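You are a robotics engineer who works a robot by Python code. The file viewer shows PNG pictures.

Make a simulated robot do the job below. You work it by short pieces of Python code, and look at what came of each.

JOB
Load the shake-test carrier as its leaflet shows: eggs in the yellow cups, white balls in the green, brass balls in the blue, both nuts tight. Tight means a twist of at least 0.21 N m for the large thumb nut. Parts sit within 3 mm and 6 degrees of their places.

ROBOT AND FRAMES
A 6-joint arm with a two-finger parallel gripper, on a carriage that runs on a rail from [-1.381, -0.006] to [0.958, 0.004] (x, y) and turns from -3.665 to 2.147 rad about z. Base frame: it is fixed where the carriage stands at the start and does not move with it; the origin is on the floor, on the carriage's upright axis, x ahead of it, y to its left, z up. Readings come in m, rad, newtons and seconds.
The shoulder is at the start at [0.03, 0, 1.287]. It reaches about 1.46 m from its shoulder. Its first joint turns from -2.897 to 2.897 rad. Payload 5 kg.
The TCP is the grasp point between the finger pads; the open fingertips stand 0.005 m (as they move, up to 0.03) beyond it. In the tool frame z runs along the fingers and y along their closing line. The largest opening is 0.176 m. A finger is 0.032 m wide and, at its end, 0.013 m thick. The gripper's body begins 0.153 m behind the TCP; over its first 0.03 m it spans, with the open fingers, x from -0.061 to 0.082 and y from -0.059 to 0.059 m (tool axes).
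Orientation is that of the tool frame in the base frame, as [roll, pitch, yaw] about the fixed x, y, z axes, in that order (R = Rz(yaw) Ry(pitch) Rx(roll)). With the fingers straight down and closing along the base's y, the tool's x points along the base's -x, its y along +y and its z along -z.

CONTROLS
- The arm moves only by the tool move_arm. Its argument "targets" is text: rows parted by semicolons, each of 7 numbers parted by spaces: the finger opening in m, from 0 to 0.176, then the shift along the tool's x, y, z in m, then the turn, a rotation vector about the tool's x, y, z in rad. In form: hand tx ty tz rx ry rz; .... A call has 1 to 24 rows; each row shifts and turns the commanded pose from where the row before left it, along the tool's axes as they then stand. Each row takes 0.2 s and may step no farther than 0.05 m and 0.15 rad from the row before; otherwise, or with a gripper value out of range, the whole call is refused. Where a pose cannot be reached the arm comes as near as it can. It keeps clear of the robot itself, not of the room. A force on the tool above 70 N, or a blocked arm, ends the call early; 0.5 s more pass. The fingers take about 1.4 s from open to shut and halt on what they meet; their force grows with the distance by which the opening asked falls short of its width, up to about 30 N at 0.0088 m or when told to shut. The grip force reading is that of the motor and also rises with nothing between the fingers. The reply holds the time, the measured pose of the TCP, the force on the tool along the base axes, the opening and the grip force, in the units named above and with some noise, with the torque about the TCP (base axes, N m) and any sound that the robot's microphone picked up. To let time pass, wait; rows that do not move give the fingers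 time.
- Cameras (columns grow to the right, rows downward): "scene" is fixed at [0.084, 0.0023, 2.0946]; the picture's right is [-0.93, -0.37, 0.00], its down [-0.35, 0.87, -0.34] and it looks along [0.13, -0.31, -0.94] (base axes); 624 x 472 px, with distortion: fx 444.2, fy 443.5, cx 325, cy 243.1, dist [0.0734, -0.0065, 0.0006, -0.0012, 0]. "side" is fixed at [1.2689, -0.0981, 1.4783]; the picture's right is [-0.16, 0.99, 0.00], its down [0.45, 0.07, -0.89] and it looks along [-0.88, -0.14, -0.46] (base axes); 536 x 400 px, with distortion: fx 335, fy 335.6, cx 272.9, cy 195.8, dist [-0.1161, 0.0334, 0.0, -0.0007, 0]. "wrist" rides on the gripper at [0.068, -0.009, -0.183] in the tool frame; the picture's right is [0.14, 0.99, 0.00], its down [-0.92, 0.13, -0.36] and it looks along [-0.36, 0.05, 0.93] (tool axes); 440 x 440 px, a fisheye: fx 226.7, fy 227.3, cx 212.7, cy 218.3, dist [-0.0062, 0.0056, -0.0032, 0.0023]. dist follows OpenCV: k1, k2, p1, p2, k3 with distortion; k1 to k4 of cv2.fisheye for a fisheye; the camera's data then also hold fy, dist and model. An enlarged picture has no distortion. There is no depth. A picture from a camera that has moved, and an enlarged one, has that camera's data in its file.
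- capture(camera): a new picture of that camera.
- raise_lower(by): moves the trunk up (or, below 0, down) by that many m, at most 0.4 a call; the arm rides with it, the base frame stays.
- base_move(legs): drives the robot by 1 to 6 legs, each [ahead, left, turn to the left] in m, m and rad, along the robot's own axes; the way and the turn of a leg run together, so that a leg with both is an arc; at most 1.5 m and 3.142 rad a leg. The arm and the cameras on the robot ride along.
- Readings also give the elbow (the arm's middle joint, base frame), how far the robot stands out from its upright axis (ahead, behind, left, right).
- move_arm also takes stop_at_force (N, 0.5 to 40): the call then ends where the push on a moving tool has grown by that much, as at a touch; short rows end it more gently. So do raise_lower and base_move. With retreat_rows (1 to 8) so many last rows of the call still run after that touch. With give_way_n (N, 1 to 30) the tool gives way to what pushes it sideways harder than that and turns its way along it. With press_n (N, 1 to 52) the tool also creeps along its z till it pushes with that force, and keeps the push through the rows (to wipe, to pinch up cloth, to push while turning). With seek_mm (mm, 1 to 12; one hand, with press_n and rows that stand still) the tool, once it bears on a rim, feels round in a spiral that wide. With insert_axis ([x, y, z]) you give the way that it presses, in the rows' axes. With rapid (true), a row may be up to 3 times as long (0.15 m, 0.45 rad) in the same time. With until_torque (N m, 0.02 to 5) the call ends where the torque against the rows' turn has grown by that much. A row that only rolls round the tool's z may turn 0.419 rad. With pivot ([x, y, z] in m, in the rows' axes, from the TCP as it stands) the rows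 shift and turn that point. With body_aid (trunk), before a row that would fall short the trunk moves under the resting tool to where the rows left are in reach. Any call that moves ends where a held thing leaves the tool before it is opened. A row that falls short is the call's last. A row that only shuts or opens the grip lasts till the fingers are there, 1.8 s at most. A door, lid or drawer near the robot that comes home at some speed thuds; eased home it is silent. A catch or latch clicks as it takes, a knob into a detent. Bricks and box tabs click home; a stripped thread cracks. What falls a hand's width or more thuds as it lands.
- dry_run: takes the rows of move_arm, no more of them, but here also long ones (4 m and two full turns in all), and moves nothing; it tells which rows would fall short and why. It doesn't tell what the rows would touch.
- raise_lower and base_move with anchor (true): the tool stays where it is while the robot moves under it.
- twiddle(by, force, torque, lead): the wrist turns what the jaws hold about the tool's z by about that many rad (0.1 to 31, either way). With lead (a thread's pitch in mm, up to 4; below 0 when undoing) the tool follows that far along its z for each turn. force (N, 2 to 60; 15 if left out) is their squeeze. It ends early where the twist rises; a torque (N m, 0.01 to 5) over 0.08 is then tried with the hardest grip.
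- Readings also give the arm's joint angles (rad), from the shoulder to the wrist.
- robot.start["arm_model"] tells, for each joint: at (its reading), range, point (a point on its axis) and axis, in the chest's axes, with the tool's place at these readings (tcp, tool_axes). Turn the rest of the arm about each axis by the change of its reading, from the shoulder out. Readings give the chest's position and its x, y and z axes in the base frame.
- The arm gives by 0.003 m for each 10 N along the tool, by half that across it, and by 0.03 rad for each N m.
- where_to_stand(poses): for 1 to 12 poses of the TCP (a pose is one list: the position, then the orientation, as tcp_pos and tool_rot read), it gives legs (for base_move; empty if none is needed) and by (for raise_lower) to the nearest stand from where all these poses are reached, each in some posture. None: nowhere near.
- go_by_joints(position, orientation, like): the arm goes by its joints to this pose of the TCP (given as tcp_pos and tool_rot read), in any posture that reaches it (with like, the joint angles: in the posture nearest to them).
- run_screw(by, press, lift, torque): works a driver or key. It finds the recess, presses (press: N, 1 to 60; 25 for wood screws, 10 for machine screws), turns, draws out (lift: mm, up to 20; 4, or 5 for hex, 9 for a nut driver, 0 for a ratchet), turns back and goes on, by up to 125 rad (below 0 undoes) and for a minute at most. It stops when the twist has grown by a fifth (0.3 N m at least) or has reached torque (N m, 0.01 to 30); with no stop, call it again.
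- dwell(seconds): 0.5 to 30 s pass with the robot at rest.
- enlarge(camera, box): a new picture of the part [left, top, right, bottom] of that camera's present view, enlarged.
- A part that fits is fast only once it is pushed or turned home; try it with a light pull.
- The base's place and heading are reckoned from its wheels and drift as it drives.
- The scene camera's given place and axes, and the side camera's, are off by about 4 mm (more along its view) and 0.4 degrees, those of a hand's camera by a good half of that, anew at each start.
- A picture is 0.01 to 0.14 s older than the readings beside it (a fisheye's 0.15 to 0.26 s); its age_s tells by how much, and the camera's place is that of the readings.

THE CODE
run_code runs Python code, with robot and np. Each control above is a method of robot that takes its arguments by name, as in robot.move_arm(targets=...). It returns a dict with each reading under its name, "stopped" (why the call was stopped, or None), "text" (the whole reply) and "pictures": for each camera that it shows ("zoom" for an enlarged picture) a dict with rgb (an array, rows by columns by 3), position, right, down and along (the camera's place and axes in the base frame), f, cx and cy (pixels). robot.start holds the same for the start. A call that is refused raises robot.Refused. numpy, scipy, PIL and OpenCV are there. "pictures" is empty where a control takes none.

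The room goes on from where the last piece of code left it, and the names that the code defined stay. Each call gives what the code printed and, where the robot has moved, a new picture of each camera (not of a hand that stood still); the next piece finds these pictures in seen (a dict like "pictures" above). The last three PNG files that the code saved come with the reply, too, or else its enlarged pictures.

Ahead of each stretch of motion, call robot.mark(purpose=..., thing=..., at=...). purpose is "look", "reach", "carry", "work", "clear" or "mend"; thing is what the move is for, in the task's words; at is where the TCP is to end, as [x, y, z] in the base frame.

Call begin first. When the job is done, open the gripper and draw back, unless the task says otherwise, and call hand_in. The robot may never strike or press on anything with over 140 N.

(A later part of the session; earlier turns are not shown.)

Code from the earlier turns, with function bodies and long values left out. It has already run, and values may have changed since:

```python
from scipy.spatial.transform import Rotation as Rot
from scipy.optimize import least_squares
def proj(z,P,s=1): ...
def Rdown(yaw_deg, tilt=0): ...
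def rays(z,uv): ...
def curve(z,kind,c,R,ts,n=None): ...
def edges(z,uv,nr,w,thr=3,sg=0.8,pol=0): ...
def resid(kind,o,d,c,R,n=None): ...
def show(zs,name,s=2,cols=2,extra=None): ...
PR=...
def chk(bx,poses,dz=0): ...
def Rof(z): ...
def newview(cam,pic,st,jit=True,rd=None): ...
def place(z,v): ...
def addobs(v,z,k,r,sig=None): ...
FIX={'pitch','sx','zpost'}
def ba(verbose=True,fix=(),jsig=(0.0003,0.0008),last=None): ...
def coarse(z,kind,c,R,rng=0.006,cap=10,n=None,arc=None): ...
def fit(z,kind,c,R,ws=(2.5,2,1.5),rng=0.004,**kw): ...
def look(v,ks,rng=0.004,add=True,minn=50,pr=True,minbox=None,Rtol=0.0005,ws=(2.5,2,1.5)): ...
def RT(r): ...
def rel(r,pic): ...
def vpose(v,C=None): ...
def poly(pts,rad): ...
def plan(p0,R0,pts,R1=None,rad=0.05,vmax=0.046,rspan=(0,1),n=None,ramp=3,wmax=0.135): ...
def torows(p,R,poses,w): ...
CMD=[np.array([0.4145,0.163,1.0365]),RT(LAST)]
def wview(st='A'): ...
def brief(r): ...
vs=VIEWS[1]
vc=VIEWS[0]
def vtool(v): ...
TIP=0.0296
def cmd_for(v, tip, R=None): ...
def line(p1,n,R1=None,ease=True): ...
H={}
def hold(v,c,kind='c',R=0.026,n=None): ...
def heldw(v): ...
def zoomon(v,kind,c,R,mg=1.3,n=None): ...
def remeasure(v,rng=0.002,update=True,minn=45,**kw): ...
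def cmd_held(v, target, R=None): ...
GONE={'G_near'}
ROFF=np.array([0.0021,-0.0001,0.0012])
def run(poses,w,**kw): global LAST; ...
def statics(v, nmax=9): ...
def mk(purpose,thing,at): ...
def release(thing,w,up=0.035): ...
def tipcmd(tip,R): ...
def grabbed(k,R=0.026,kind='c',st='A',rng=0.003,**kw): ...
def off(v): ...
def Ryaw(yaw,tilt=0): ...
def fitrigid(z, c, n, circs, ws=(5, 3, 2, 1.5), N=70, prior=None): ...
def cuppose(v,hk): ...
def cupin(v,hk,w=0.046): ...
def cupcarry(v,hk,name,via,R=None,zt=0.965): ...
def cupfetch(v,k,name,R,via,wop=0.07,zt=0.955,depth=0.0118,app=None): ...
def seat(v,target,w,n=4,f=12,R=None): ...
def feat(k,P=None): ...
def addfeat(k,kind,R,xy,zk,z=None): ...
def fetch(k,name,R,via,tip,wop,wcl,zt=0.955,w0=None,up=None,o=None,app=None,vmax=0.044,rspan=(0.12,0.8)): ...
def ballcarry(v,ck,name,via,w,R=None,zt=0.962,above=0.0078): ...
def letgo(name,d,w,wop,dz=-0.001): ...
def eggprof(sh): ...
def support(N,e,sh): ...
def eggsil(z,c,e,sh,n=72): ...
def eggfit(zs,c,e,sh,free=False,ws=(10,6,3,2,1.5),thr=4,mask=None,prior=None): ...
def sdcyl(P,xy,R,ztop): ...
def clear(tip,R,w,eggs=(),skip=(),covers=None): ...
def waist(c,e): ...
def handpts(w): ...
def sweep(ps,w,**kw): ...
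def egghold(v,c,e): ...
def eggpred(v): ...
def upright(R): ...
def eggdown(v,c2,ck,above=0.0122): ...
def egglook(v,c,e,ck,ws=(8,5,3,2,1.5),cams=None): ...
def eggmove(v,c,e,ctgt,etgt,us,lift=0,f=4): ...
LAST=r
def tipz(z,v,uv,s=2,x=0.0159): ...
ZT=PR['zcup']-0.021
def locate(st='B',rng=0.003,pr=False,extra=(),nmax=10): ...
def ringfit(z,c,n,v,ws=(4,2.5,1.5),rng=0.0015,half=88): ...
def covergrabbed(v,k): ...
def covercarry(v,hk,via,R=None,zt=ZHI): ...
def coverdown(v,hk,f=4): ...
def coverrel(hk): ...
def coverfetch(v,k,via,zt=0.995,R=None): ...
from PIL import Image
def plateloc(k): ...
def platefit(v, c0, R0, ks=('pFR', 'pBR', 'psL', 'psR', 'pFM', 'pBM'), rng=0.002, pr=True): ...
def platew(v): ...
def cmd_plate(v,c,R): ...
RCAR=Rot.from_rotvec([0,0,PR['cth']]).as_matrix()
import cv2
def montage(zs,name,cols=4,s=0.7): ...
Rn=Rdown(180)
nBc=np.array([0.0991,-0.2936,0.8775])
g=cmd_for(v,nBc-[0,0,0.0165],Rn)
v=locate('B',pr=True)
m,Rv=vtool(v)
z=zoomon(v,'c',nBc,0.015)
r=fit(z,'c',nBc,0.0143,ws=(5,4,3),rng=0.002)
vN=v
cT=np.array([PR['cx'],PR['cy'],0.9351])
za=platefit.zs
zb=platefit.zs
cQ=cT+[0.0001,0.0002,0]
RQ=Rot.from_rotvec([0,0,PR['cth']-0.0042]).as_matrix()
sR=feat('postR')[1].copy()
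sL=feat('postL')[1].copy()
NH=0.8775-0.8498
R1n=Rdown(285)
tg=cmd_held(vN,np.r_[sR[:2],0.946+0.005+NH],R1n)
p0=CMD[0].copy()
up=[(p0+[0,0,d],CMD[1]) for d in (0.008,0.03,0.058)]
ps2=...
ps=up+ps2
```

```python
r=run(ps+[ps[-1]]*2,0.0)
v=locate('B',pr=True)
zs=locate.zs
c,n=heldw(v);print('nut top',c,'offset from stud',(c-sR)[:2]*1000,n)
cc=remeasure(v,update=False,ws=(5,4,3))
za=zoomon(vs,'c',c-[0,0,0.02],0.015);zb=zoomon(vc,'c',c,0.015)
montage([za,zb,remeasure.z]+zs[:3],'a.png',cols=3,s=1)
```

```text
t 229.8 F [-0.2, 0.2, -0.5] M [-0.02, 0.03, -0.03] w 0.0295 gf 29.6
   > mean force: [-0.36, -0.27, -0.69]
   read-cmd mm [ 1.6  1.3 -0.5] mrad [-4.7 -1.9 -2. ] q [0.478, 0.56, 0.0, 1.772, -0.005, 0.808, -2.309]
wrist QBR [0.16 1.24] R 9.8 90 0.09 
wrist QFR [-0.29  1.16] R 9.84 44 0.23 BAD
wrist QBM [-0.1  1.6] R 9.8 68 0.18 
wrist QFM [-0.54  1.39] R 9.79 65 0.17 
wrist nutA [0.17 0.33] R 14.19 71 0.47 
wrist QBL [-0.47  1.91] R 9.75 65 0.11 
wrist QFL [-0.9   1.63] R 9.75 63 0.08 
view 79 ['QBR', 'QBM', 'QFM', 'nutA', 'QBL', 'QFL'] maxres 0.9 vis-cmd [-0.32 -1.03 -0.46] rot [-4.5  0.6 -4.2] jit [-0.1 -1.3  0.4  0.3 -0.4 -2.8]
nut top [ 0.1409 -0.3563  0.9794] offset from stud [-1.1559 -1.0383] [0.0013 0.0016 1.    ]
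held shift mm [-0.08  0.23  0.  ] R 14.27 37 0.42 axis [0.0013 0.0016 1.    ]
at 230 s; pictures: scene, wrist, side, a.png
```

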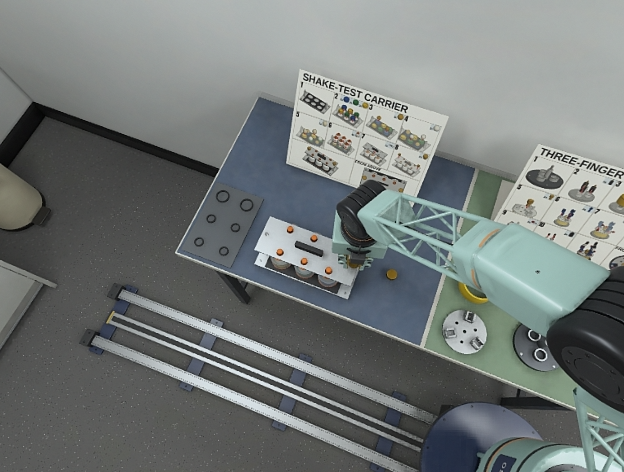

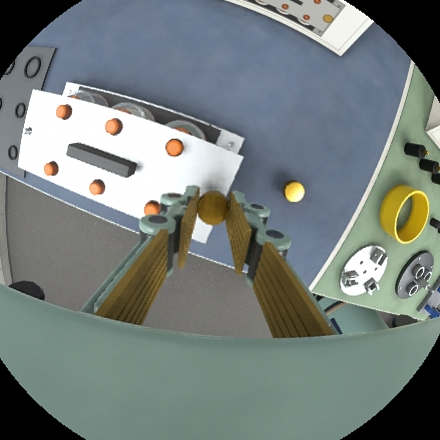

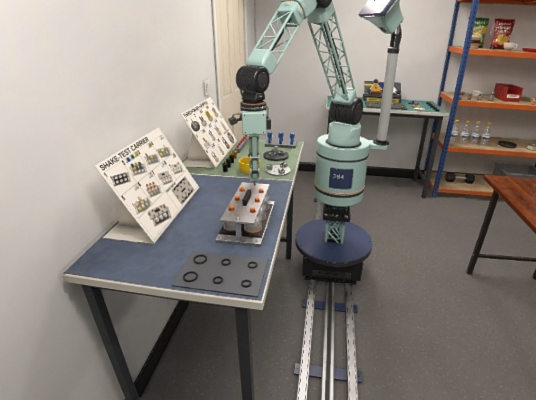

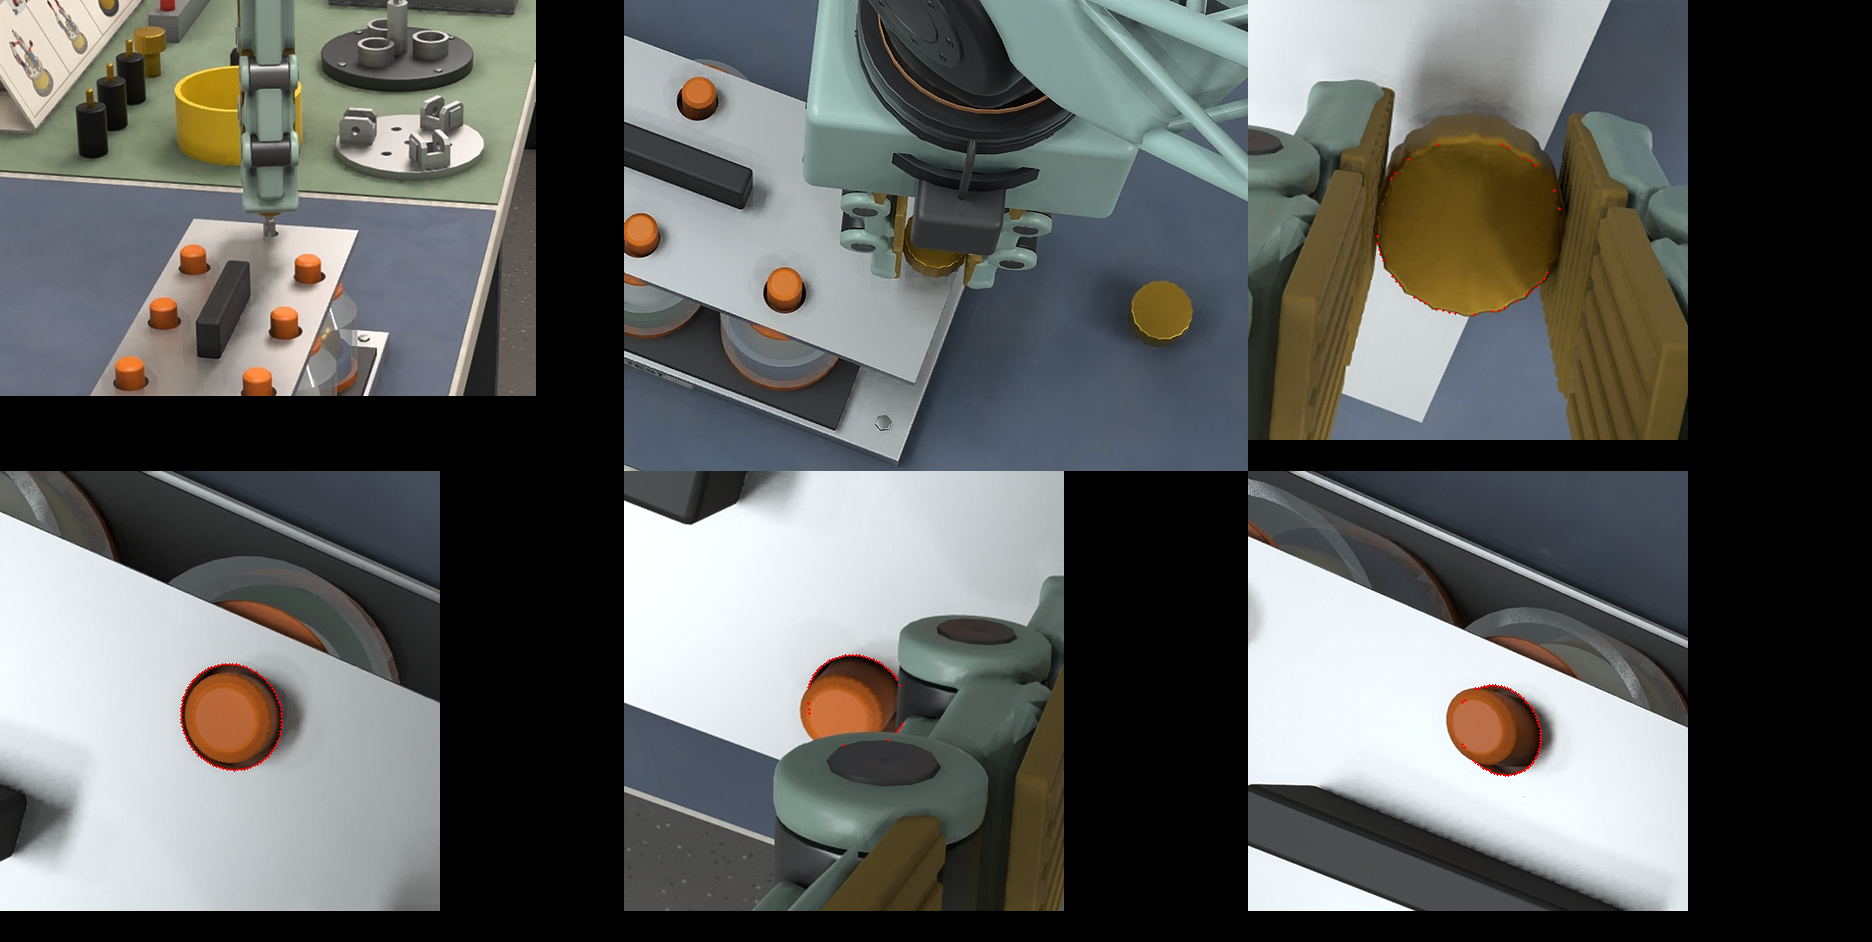

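```python
Rg=Rot.from_rotvec([0.003,0,0]).as_matrix()@CMD[1]
base=CMD[0]+[0.0009,0.0008,0]
mk('carry','thumb nut',base-[0,0,0.008])
dz=np.cumsum([1.5,2,1.5,1,1,1,1,1,1,1,1,1])/1000
r=run([(base-[0,0,d],Rg) for d in dz],0.0,stop_at_force=2.5)
print(CMD[0]-base)
v=locate('B')
c,n=heldw(v);print('nut top',c,'offset from stud',(c-sR)[:2]*1000,n,'axis',(vtool(v)[0]-sR)[:2]*1000)
cc=remeasure(v,update=False,ws=(5,4,3))
za=zoomon(vs,'c',c-[0,0,0.02],0.015);zb=zoomon(vc,'c',c,0.015)
show([za],'a.png',s=3)
```

```text
t 231.2 F [0.6, -0.6, -0.5] M [-0.05, -0.01, -0.02] w 0.0295 gf 29.5
   > stopped in row 5: the force on the tool changed by as much as was asked; the commanded pose now lies on the row's line, as far along as the tool got
   read-cmd mm [1.7 1.8 0.5] mrad [-9. -1. -3.] q [0.475, 0.564, 0.0, 1.775, -0.007, 0.799, -2.304]
[ 0.     0.    -0.006]
view 80 ['QBR', 'QBM', 'QFM', 'nutA', 'QBL', 'QFL'] maxres 0.5 vis-cmd [-0.78 -0.5   0.82] rot [-9.5  0.6 -2.7] jit [ 0.7  0.2 -0.4 -0.4  0.2  1.3]
nut top [ 0.1414 -0.3548  0.9747] offset from stud [-0.7185  0.4175] [0.0012 0.0036 1.    ] axis [-1.0845  0.7056]
held shift mm [-0.06  0.21  0.  ] R 14.28 30 0.34 axis [0.0012 0.0036 1.    ]
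at 231 s; pictures: scene, wrist, side, a.png
```

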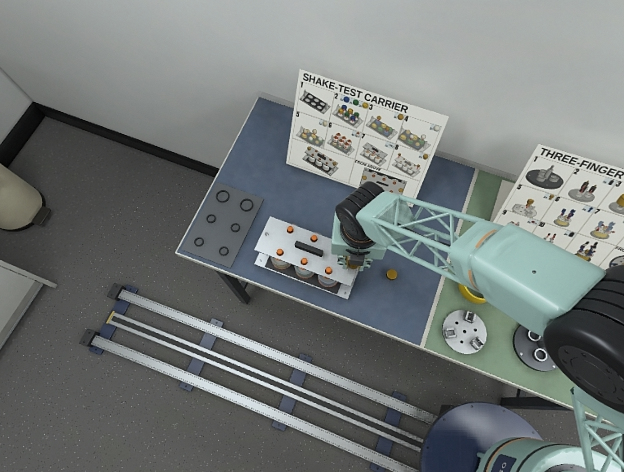

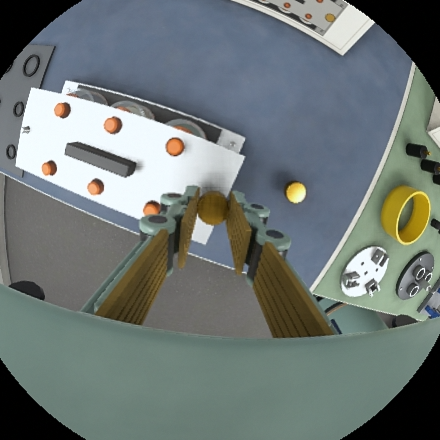

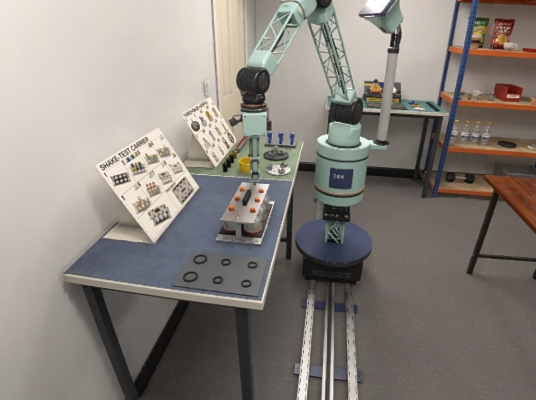

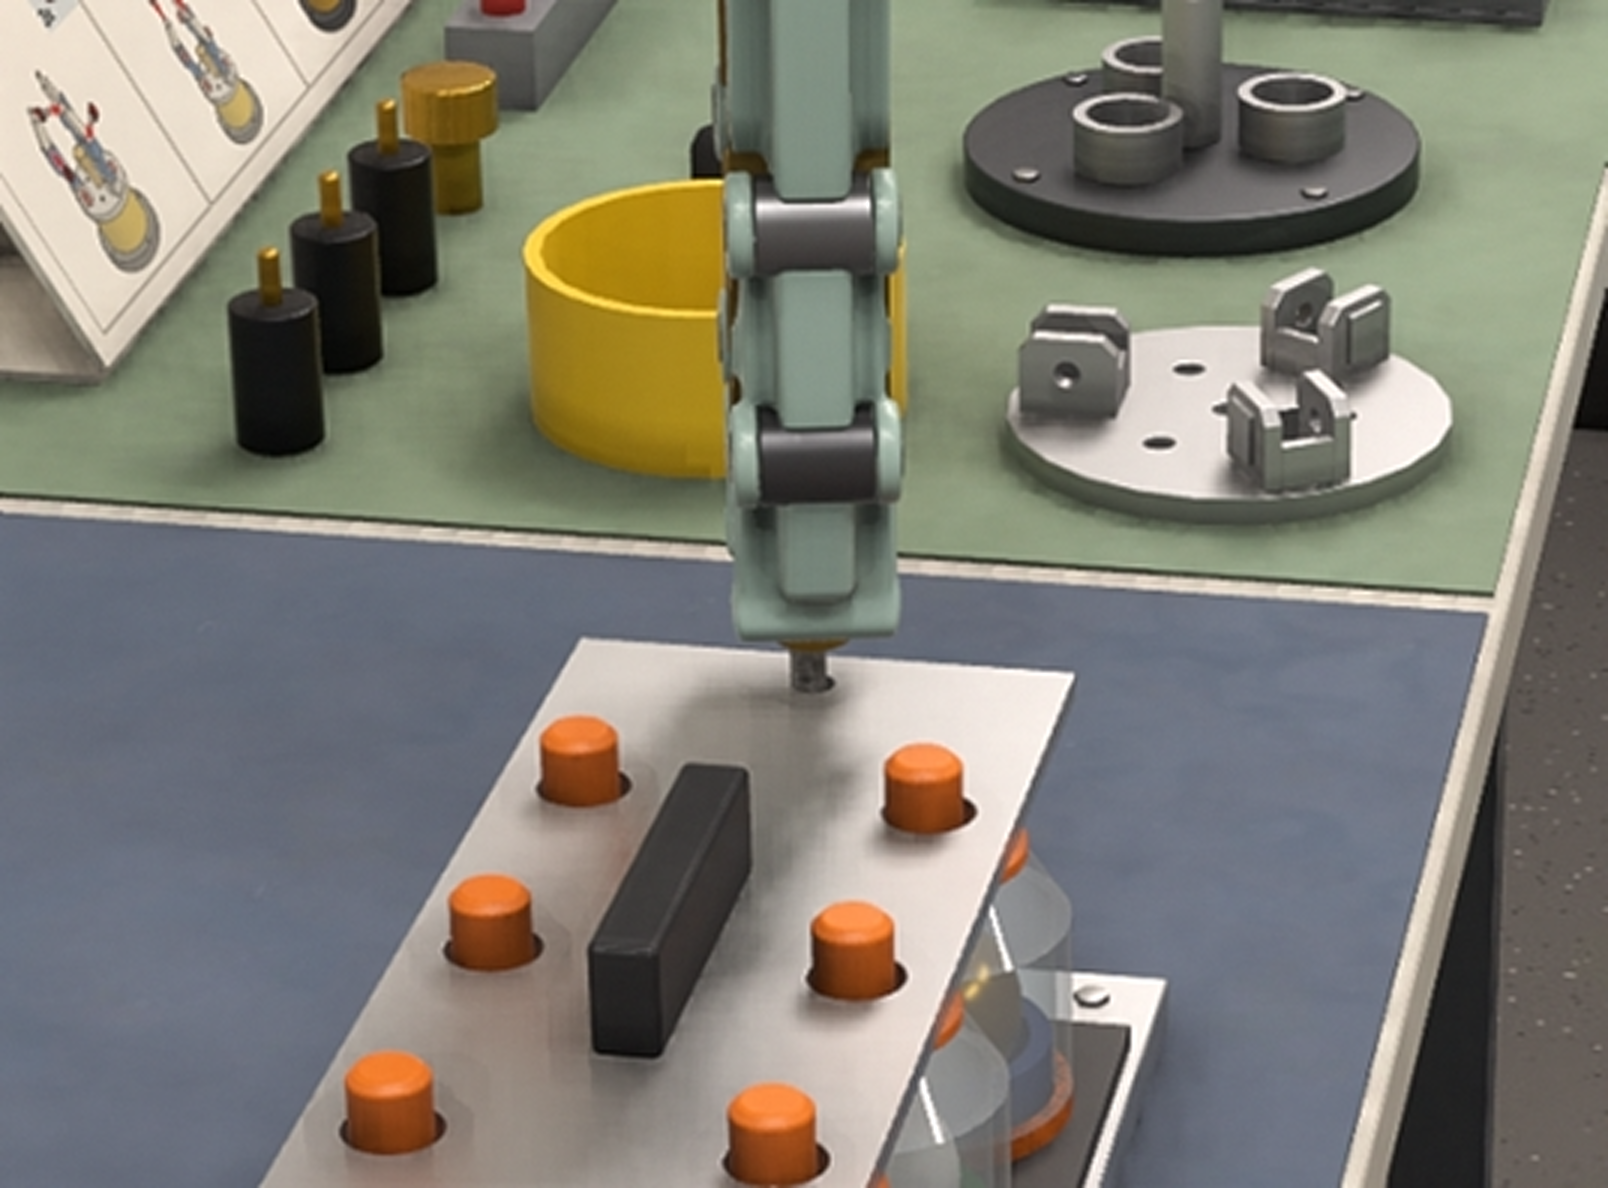

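```python
def resync(v):
    m,Rv=vtool(v);CMD[0][2]=(m-CMD[1][:,2]*TIP)[2];v['rd']['cmd']=[CMD[0].copy(),CMD[1].copy()]
mk('work','thumb nut',CMD[0]-[0,0,0.002])
p1=CMD[0]+[0.0008,-0.0005,0];Rg=Rot.from_rotvec([0.003,0,0]).as_matrix()@CMD[1]
r=run([(p1,Rg)]*6,0.0,press_n=5)
v=locate('B')
c,n=heldw(v);print('nut top',c,'offset from stud',(c-sR)[:2]*1000,n,'axis',(vtool(v)[0]-sR)[:2]*1000)
cc=remeasure(v,update=False,ws=(5,4,3))
za=zoomon(vs,'c',c-[0,0,0.02],0.015);zb=zoomon(vc,'c',c,0.015)
def crop(z,c,h,name,s=6):
    u=proj(z,np.array(c))[0];im=z['rgb'];x0,y0=int(u[0]-h),int(u[1]-h)
    return cv2.resize(np.ascontiguousarray(im[max(0,y0):y0+2*h,max(0,x0):x0+2*h]),None,fx=s,fy=s,interpolation=cv2.INTER_CUBIC)
Image.fromarray(crop(za,np.r_[sR[:2],0.946],60,'',8)).save('a.png')
```

```text
t 232.7 F [0.6, -2.7, 6.8] M [-0.1, 0.09, 0.0] w 0.0295 gf 30.1
   > mean force: [0.05, -1.44, 0.38]
   read-cmd mm [ 2.1  0.1 -5.8] mrad [-7.2  4.4 -3. ] q [0.476, 0.574, 0.0, 1.77, -0.005, 0.801, -2.307]
view 81 ['QBR', 'QBM', 'QFM', 'nutA', 'QBL', 'QFL'] maxres 0.5 vis-cmd [-0.76 -0.94 -4.92] rot [-8.7  6.4 -3. ] jit [ 0.8  0.6  0.6 -0.1 -0.   1.3]
nut top [ 0.1423 -0.3557  0.969 ] offset from stud [ 0.2082 -0.5045] [ 0.0071 -0.0002  1.    ] axis [-0.263  -0.1473]
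held shift mm [-0.04 -0.24  0.  ] R 14.56 43 0.44 axis [ 0.0071 -0.0002  1.    ]
at 233 s; pictures: scene, wrist, side, a.png
```

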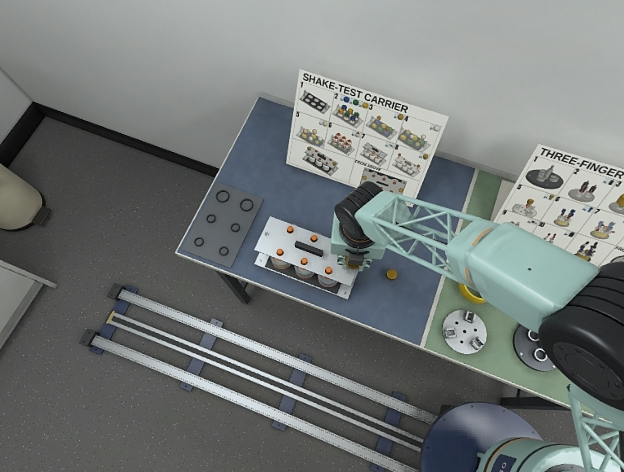

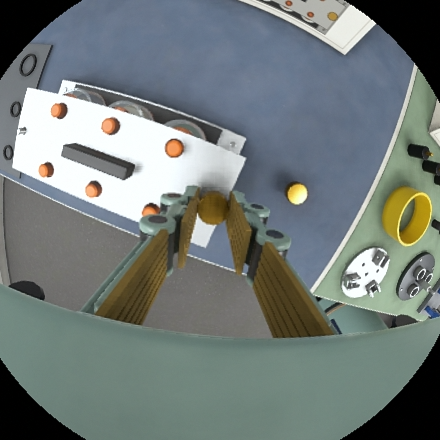

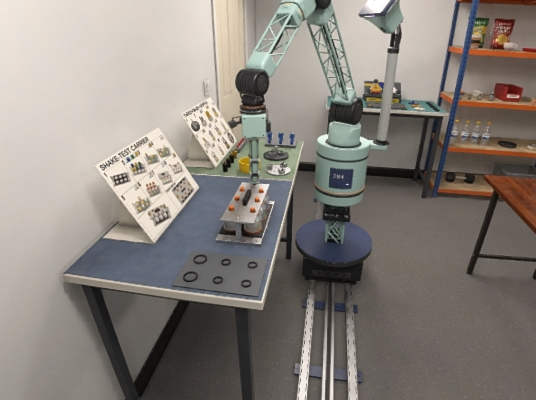

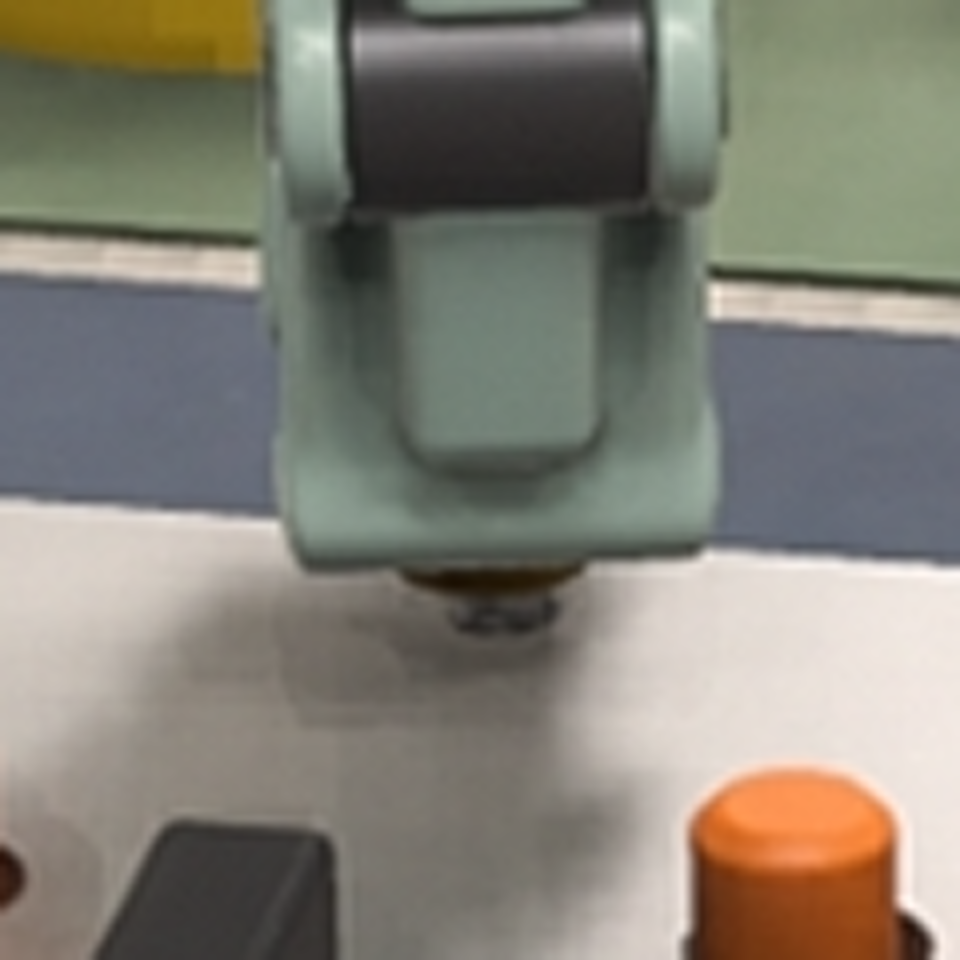

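```python
resync(v);z0n=c[2]
def rolls(steps):
    R=CMD[1].copy();out=[]
    for s in steps:
        R=R@Rot.from_rotvec([0,0,s]).as_matrix();out.append((CMD[0].copy(),R.copy()))
    return out
mk('work','thumb nut',CMD[0]-[0,0,0.007])
r=run(rolls([0.15,0.25]+[0.35]*12+[0.25,0.15,0,0]),0.0,press_n=4,until_torque=0.15)
v=locate('B')
c,n=heldw(v);print('nut top',c,'offset from stud',(c-sR)[:2]*1000,n,'axis',(vtool(v)[0]-sR)[:2]*1000,'sank',(z0n-c[2])*1000)
cc=remeasure(v,update=False,ws=(5,4,3))
za=zoomon(vs,'c',c-[0,0,0.02],0.015)
Image.fromarray(crop(za,np.r_[sR[:2],0.946],60,'',8)).save('a.png')
```

```text
t 238.0 F [0.6, -3.7, 2.6] M [0.0, -0.03, 0.01] w 0.0295 gf 29.5
   > mean force: [1.62, -3.9, 2.84]
   read-cmd mm [ 1.9  0.2 -2. ] mrad [-8.6  1.1 -2.2] q [0.478, 0.572, 0.0, 1.775, -0.003, 0.794, 2.69]
view 82 ['QBR', 'QFR', 'QBM', 'QFM', 'QBL', 'QFL'] maxres 1.6 vis-cmd [-0.56 -0.92 -1.07] rot [-9.8  1.3  0.5] jit [ 0.5  1.2  0.2  0.1 -0.1  3. ]
nut top [ 0.1425 -0.355   0.9679] offset from stud [0.445  0.1738] [0.0042 0.0036 1.    ] axis [-0.0663 -0.1232] sank 1.0728192300024642
held shift mm [-0.03 -0.12  0.  ] R 14.07 50 0.41 axis [0.0042 0.0036 1.    ]
at 238 s; pictures: scene, wrist, side, a.png
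```

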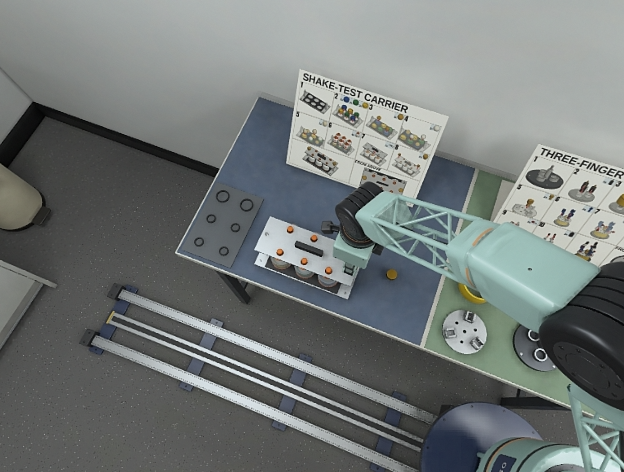

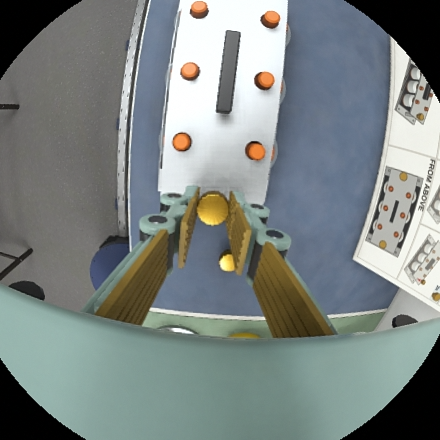

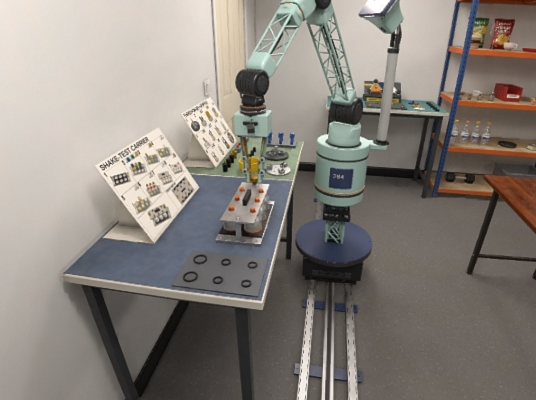

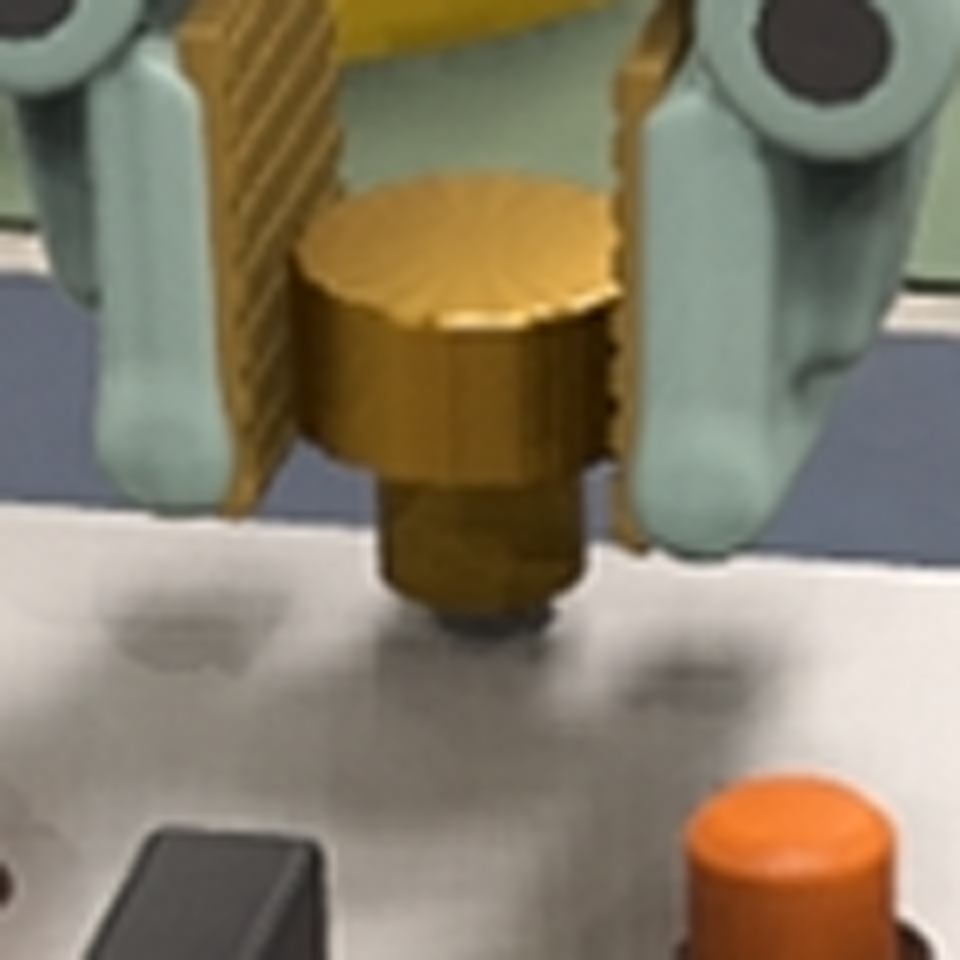

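```python
mk('work','thumb nut',CMD[0]-[0,0,0.007])
pre=LAST
r=robot.twiddle(by=31,torque=0.3,lead=1.25);LAST=r
print(r['text'])
```

```text
time_s: 302.8
tcp_pos: [0.1415, -0.3535, 0.9728]
tool_rot: [3.13, 0.005, -0.05]
force: [-0.1, -0.8, -0.1]
mean force: [-0.14, 0.24, -1.22]
moment: [-0.01, 0.0, -0.02]
gripper_width: 0.0444
gripper_force: 0.1
joint angles: [0.471, 0.578, 0.0, 1.777, -0.023, 0.789, 2.733]
elbow: [-0.179, -0.1797, 1.6099]
trunk travel left (down, up): [-0.054, 0.296]
robot x, y, heading: [-0.5609, -0.0004, -0.008]
stands out: [1.748, 1.054, 0.296, 0.409]
chest position: [-0.5581, -0.0027, 1.0868]
chest axes: [[1.0, -0.0042, 0.0], [0.0042, 1.0, 0.0], [0.0, 0.0, 1.0]]
fingers rolled: 18.85
strokes: 7
at 303 s; pictures: scene, wrist, side
```

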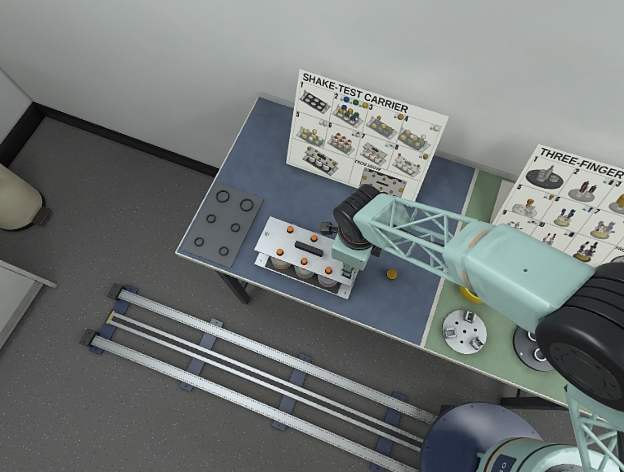

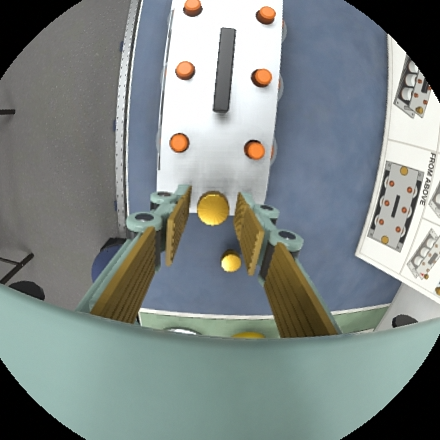

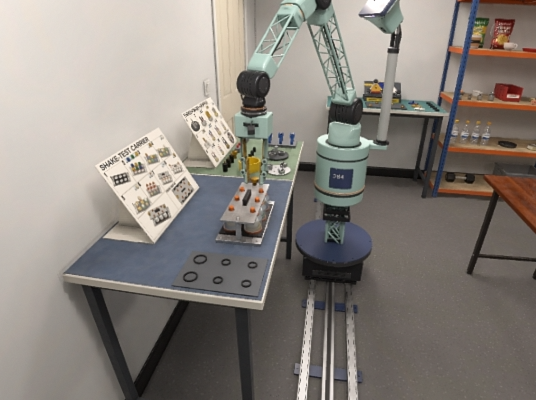

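```python
def sync_read():
    CMD[1]=RT(LAST);CMD[0]=np.array(LAST['tcp_pos'])+ROFF+[-0.0019,-0.0008,0.0003]
sync_read();H.clear()
v=locate('B')
print('axis',(vtool(v)[0]-sR)*1000)
def nutmeas(s,zg,v=None):
    c=np.r_[s[:2],zg];out=[]
    z=zoomon(vs,'c',c-[0,0,0.012],0.015);r=fit(z,'c',c,0.0146,ws=(3,2.5,2),rng=0.002);d=r['c']-z['position']
    # height at which the side ray passes the stud's axis
    t=(s[:2]-z['position'][:2])@d[:2]/(d[:2]@d[:2]);p=z['position']+t*d
    print('side: top',np.round(p,4),'lateral',np.round((p-s)[:2]*1000,2),r['n'],round(r['R']*1000,2))
    Image.fromarray(crop(z,np.r_[s[:2],0.946],60,'',8)).save('a.png')
    return p
p=nutmeas(sR,0.964)
```

```text
view 83 ['QBR', 'QFR', 'nutA', 'QBM', 'QFM', 'QBL', 'QFL'] maxres 0.7 vis-cmd [ 0.31 -1.01  1.17] rot [-3.5  1.5 -1.5] jit [ 0.7  0.1 -0.   0.3  0.3 -1.2]
axis [-0.2325 -0.5185 16.8687]
side: top [ 0.1421 -0.3555  0.9632] lateral [ 0.07 -0.31] 86 14.36
at 303 s; pictures: a.png
```

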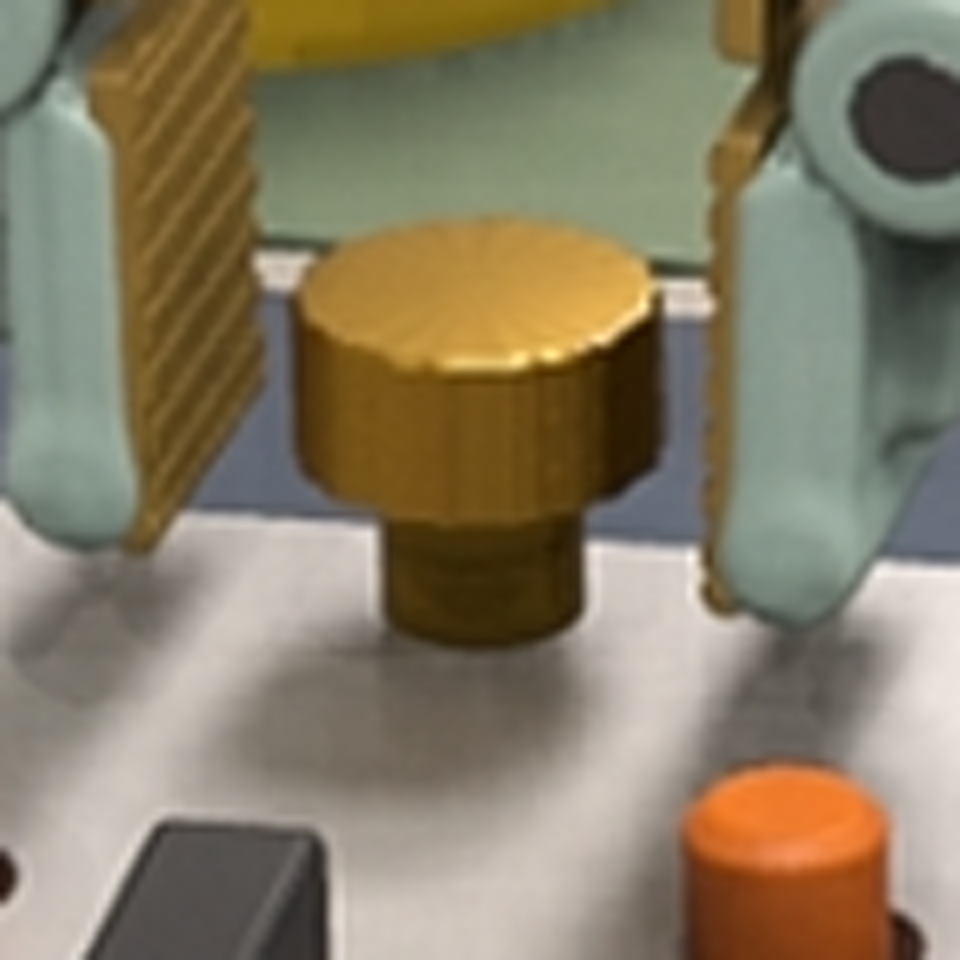

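```python
mk('work','thumb nut',CMD[0]-[0,0,0.002])
r=robot.twiddle(by=18,torque=0.3,lead=1.25);LAST=r
print(r['text'])
sync_read();v=locate('B')
print('axis',(vtool(v)[0]-sR)*1000)
p=nutmeas(sR,0.9615)
```

```text
time_s: 322.4
tcp_pos: [0.1409, -0.3547, 0.9737]
tool_rot: [-3.132, 0.012, 1.457]
force: [-0.3, 0.1, 0.2]
mean force: [-0.12, 0.21, 0.02]
moment: [-0.02, -0.01, -0.01]
gripper_width: 0.0444
gripper_force: 0.1
joint angles: [0.473, 0.579, 0.0, 1.773, -0.019, 0.792, 1.218]
elbow: [-0.1799, -0.1815, 1.6048]
trunk travel left (down, up): [-0.054, 0.296]
robot x, y, heading: [-0.5609, -0.0004, -0.008]
stands out: [1.748, 1.054, 0.296, 0.411]
chest position: [-0.5581, -0.0027, 1.0868]
chest axes: [[1.0, -0.0043, 0.0], [0.0043, 1.0, 0.0], [0.0, 0.0, 1.0]]
fingers rolled: 1.466
strokes: 3
stopped: the twist at the wrist rose to the torque asked for
view 84 ['QFR', 'QBM', 'QFM', 'QBL', 'QFL'] maxres 0.2 vis-cmd [ 1.35 -0.2  -0.29] rot [ 1.9 -3.6  2.3] jit [-0.2  0.1  0.1 -0.   0.1 -0.1]
axis [ 0.0465 -0.9001 16.3146]
side: top [ 0.1419 -0.3546  0.9626] lateral [-0.14  0.64] 32 13.78
at 322 s; pictures: scene, wrist, side, a.png
```

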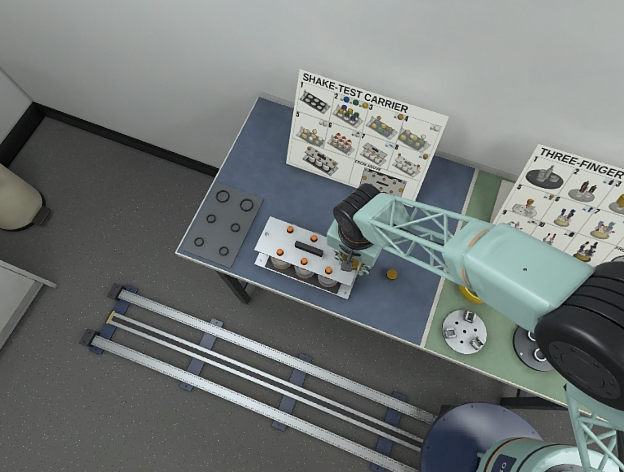

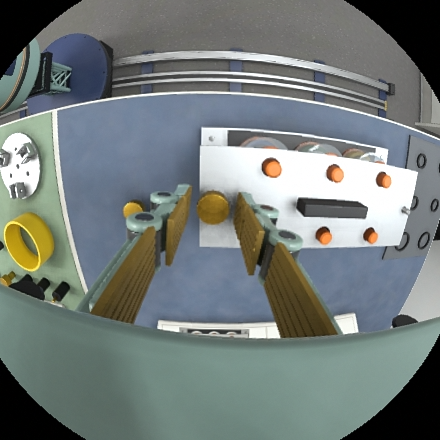

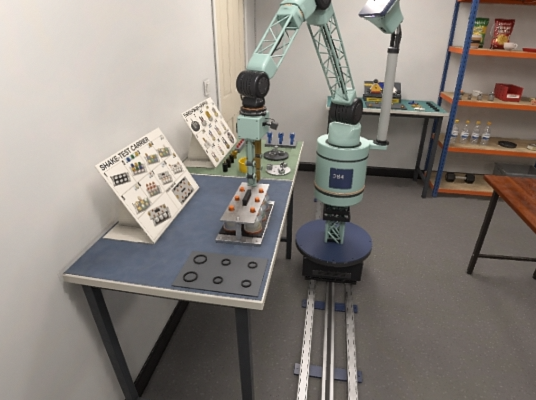

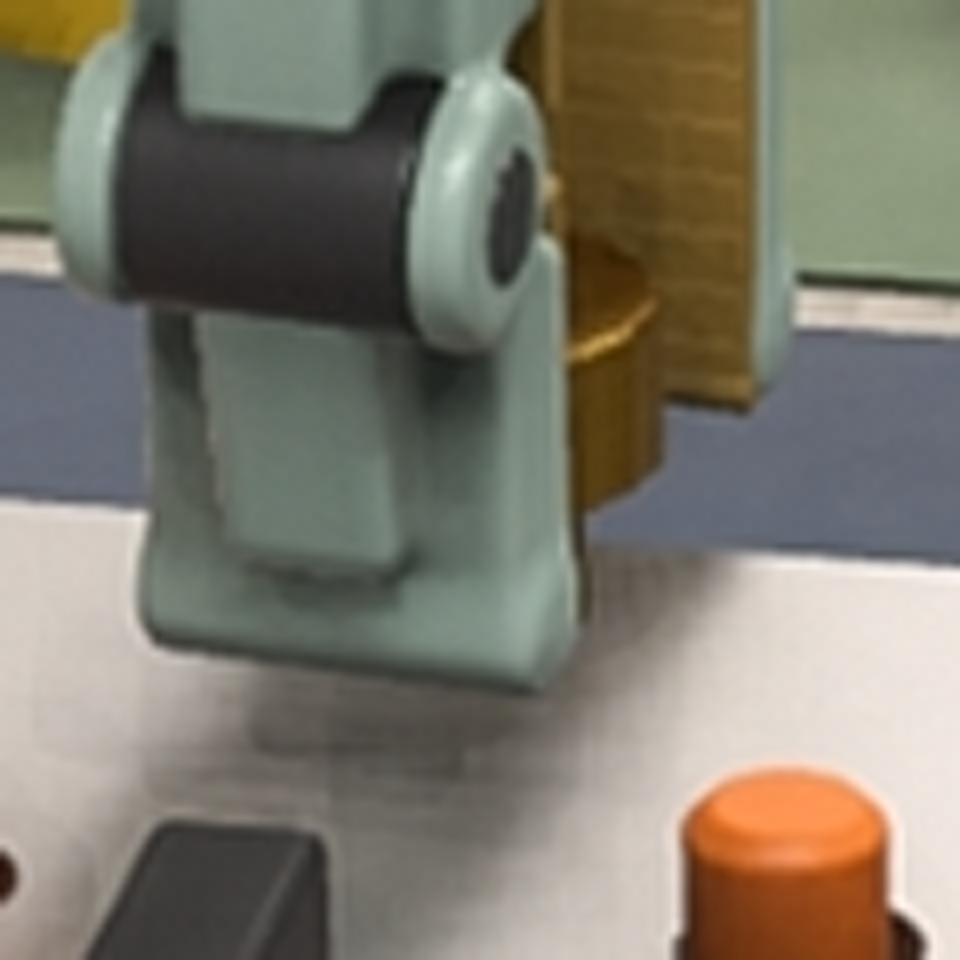

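```python
m,Rv=vtool(v);CMD[0]=m-CMD[1][:,2]*TIP
nA=feat('nutA')[1].copy()
Ra=Rdown(165)
tipN=nA-[0,0,0.0165];hov=tipcmd(tipN+[0,0,0.034],Ra)
p0=CMD[0].copy()
mk('clear','thumb nut',p0+[0,0,0.03])
ps=plan(*CMD,[p0+[0,0,0.048],np.r_[hov[:2],p0[2]+0.048],hov],Ra,rad=0.03,vmax=0.035,rspan=(0.05,0.95),ramp=2,wmax=0.147)
for a,b in ps: print(np.round(a-[0,0,TIP],3),round(np.degrees(np.arctan2(b[1,0],b[0,0]))%360))
mk('reach','thumb nut',tipcmd(tipN,Ra))
r=run(ps+[ps[-1]]*2,0.0452)
v=locate('B',pr=True)
m,Rv=vtool(v)
z=zoomon(v,'c',nA,0.015);r=fit(z,'c',nA,0.0143,ws=(5,4,3),rng=0.002)
print(r['c'],r['R'],r['n'],'in tool',Rv.T@(r['c']-m)*1000)
nAc=r['c'].copy()
p=nutmeas(sR,0.9625)
```

```text
[ 0.142 -0.356  0.954] 83
[ 0.142 -0.356  0.971] 87
[ 0.134 -0.359  0.987] 92
[ 0.119 -0.364  0.993] 98
[ 0.103 -0.369  0.993] 105
[ 0.086 -0.375  0.993] 113
[ 0.07  -0.38   0.993] 121
[ 0.053 -0.386  0.993] 130
[ 0.039 -0.391  0.985] 138
[ 0.033 -0.393  0.968] 145
[ 0.033 -0.393  0.951] 152
[ 0.033 -0.393  0.934] 158
[ 0.033 -0.393  0.916] 163
[ 0.033 -0.393  0.902] 165
[ 0.033 -0.393  0.895] 165
t 326.0 F [-0.7, -0.1, -0.8] M [0.01, -0.04, -0.01] w 0.0444 gf 0.1
   > mean force: [-0.16, -0.35, -0.08]
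   read-cmd mm [ 1.5 -0.7 -0.7] mrad [ 1.5 -0.4  1.2] q [0.604, 0.55, 0.0, 1.986, 0.003, 0.604, -0.351]
wrist nutA [-1.9  -0.32] R 14.26 51 0.44 BAD
view 85 [] maxres None vis-cmd [-0.7  -0.27 -1.08] rot [ 1.9 -1.8  2.1] jit [0. 0. 0. 0. 0. 0.]
[ 0.031  -0.3928  0.8776] 0.014084877181063665 54 in tool [ 1.1954 -0.144  16.4156]
side: top [ 0.1422 -0.356   0.9627] lateral [ 0.17 -0.74] 74 14.92
at 326 s; pictures: scene, wrist, side, a.png
```

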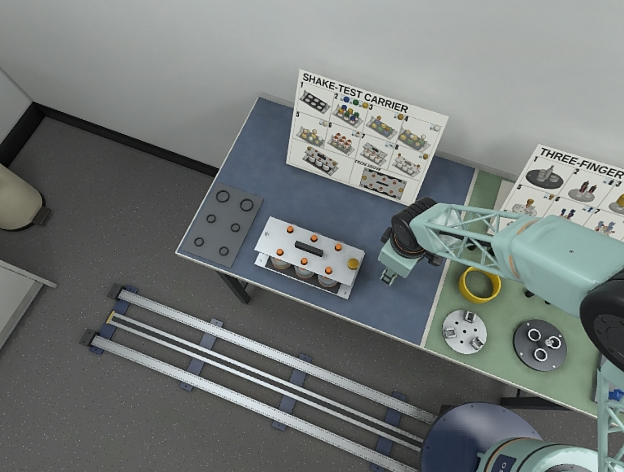

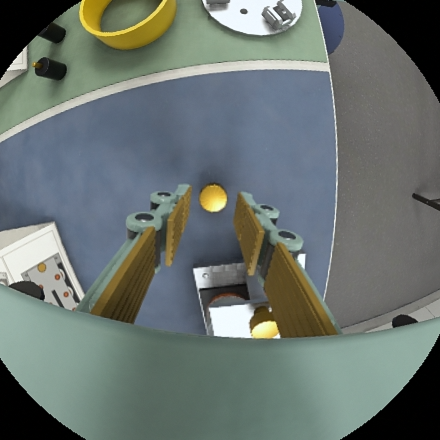

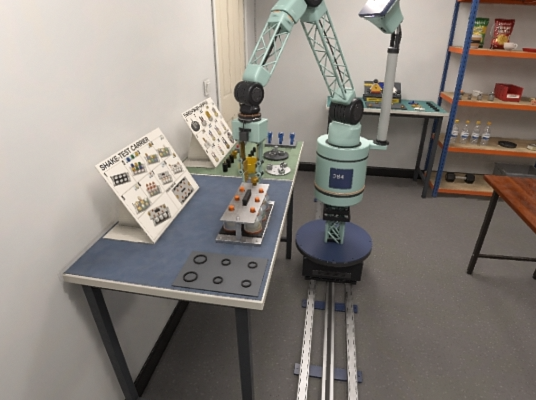

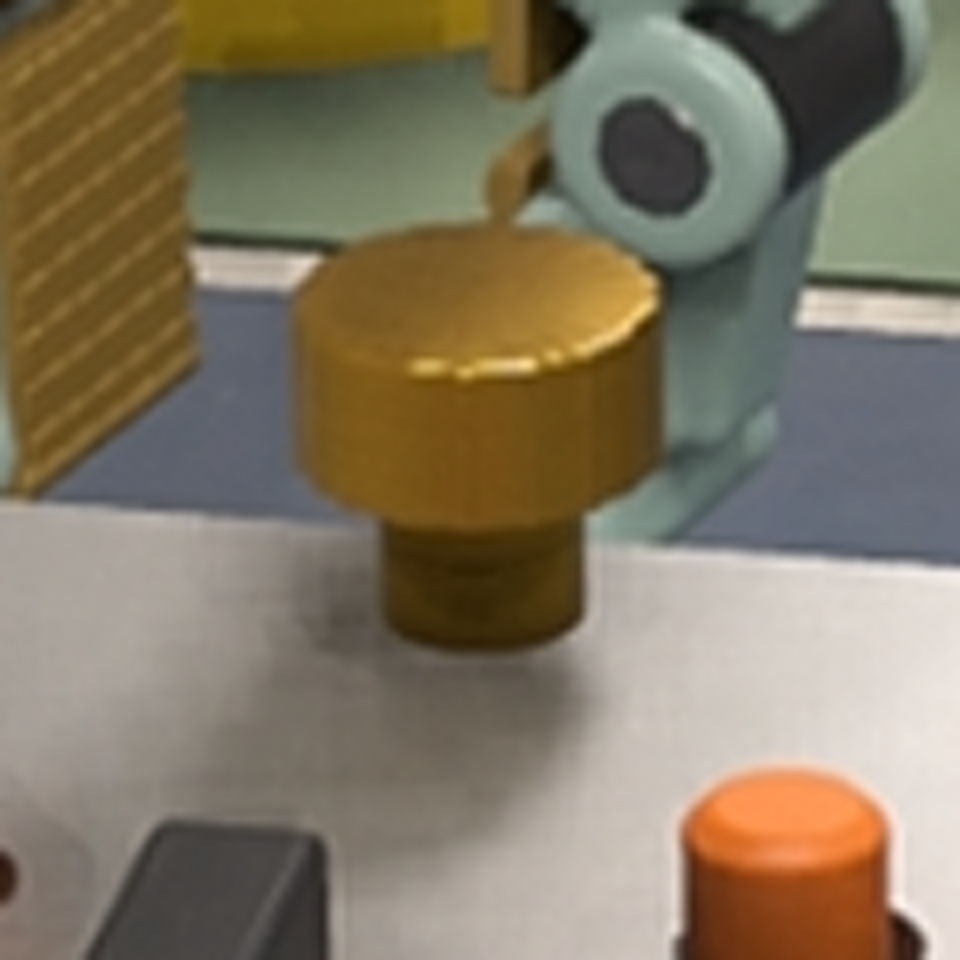

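```python
def stemz(s):
    c=np.r_[s[:2],0.9351];z=zoomon(vs,'c',c,0.015);z['_draw']=[]
    ts=np.radians(np.linspace(-45,70,40));best=[]
    uv=proj(z,curve(z,'c',c,0.008,ts));nr=proj(z,curve(z,'c',c,0.0081,ts))-uv;nr/=np.linalg.norm(nr,axis=1)[:,None]
    e,ok=edges(z,uv,nr,3,3);d=rays(z,e[ok])
    f=lambda p:resid('c',z['position'],d,np.r_[c[0],c[1]+p[0],p[1]],0.008,None)*1000
    s_=least_squares(f,[0,0.9351],loss='cauchy',f_scale=0.2,x_scale=1e-3);print('stem foot z',round(s_.x[1],5),'dy',round(s_.x[0]*1000,2),ok.sum(),np.round(np.std(s_.fun),2))
stemz(sR)
g=cmd_for(v,nAc-[0,0,0.0165],Ra)
mk('reach','thumb nut',g)
ps=line(g,4,Ra)
r=run(ps+[ps[-1]]*3,[0.0452,0.042,0.039,0.039,0.039,0.0,0.0])
GONE.add('nutA');H.update(tmp=1)
v=locate('B',pr=True)
m,Rv=vtool(v)
z=zoomon(v,'c',nAc,0.015);r=fit(z,'c',nAc,0.0143,ws=(5,4,3),rng=0.002)
print(r['c'],r['R'],r['n'],'in tool',Rv.T@(r['c']-m)*1000)
hold(v,r['c'],'c',0.0143);vN=v
show([z],'a.png',s=2)
```

```text
stem foot z 0.93495 dy 0.01 40 0.06
t 328.0 F [0.3, -0.1, 0.0] M [-0.02, 0.03, 0.01] w 0.0299 gf 29.8
   > mean force: [-0.09, 0.01, -0.22]
   read-cmd mm [ 3.   1.  -1.9] mrad [1.8 0.6 1.2] q [0.602, 0.592, 0.0, 2.004, 0.005, 0.546, -0.351]
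view 86 [] maxres None vis-cmd [-0.13  0.61  0.8 ] rot [4.1 0.  1. ] jit [0. 0. 0. 0. 0. 0.]
[ 0.0323 -0.3922  0.8776] 0.014257088075037411 43 in tool [ -0.7274   0.0533 -14.621 ]
at 328 s; pictures: scene, wrist, side, a.png
```

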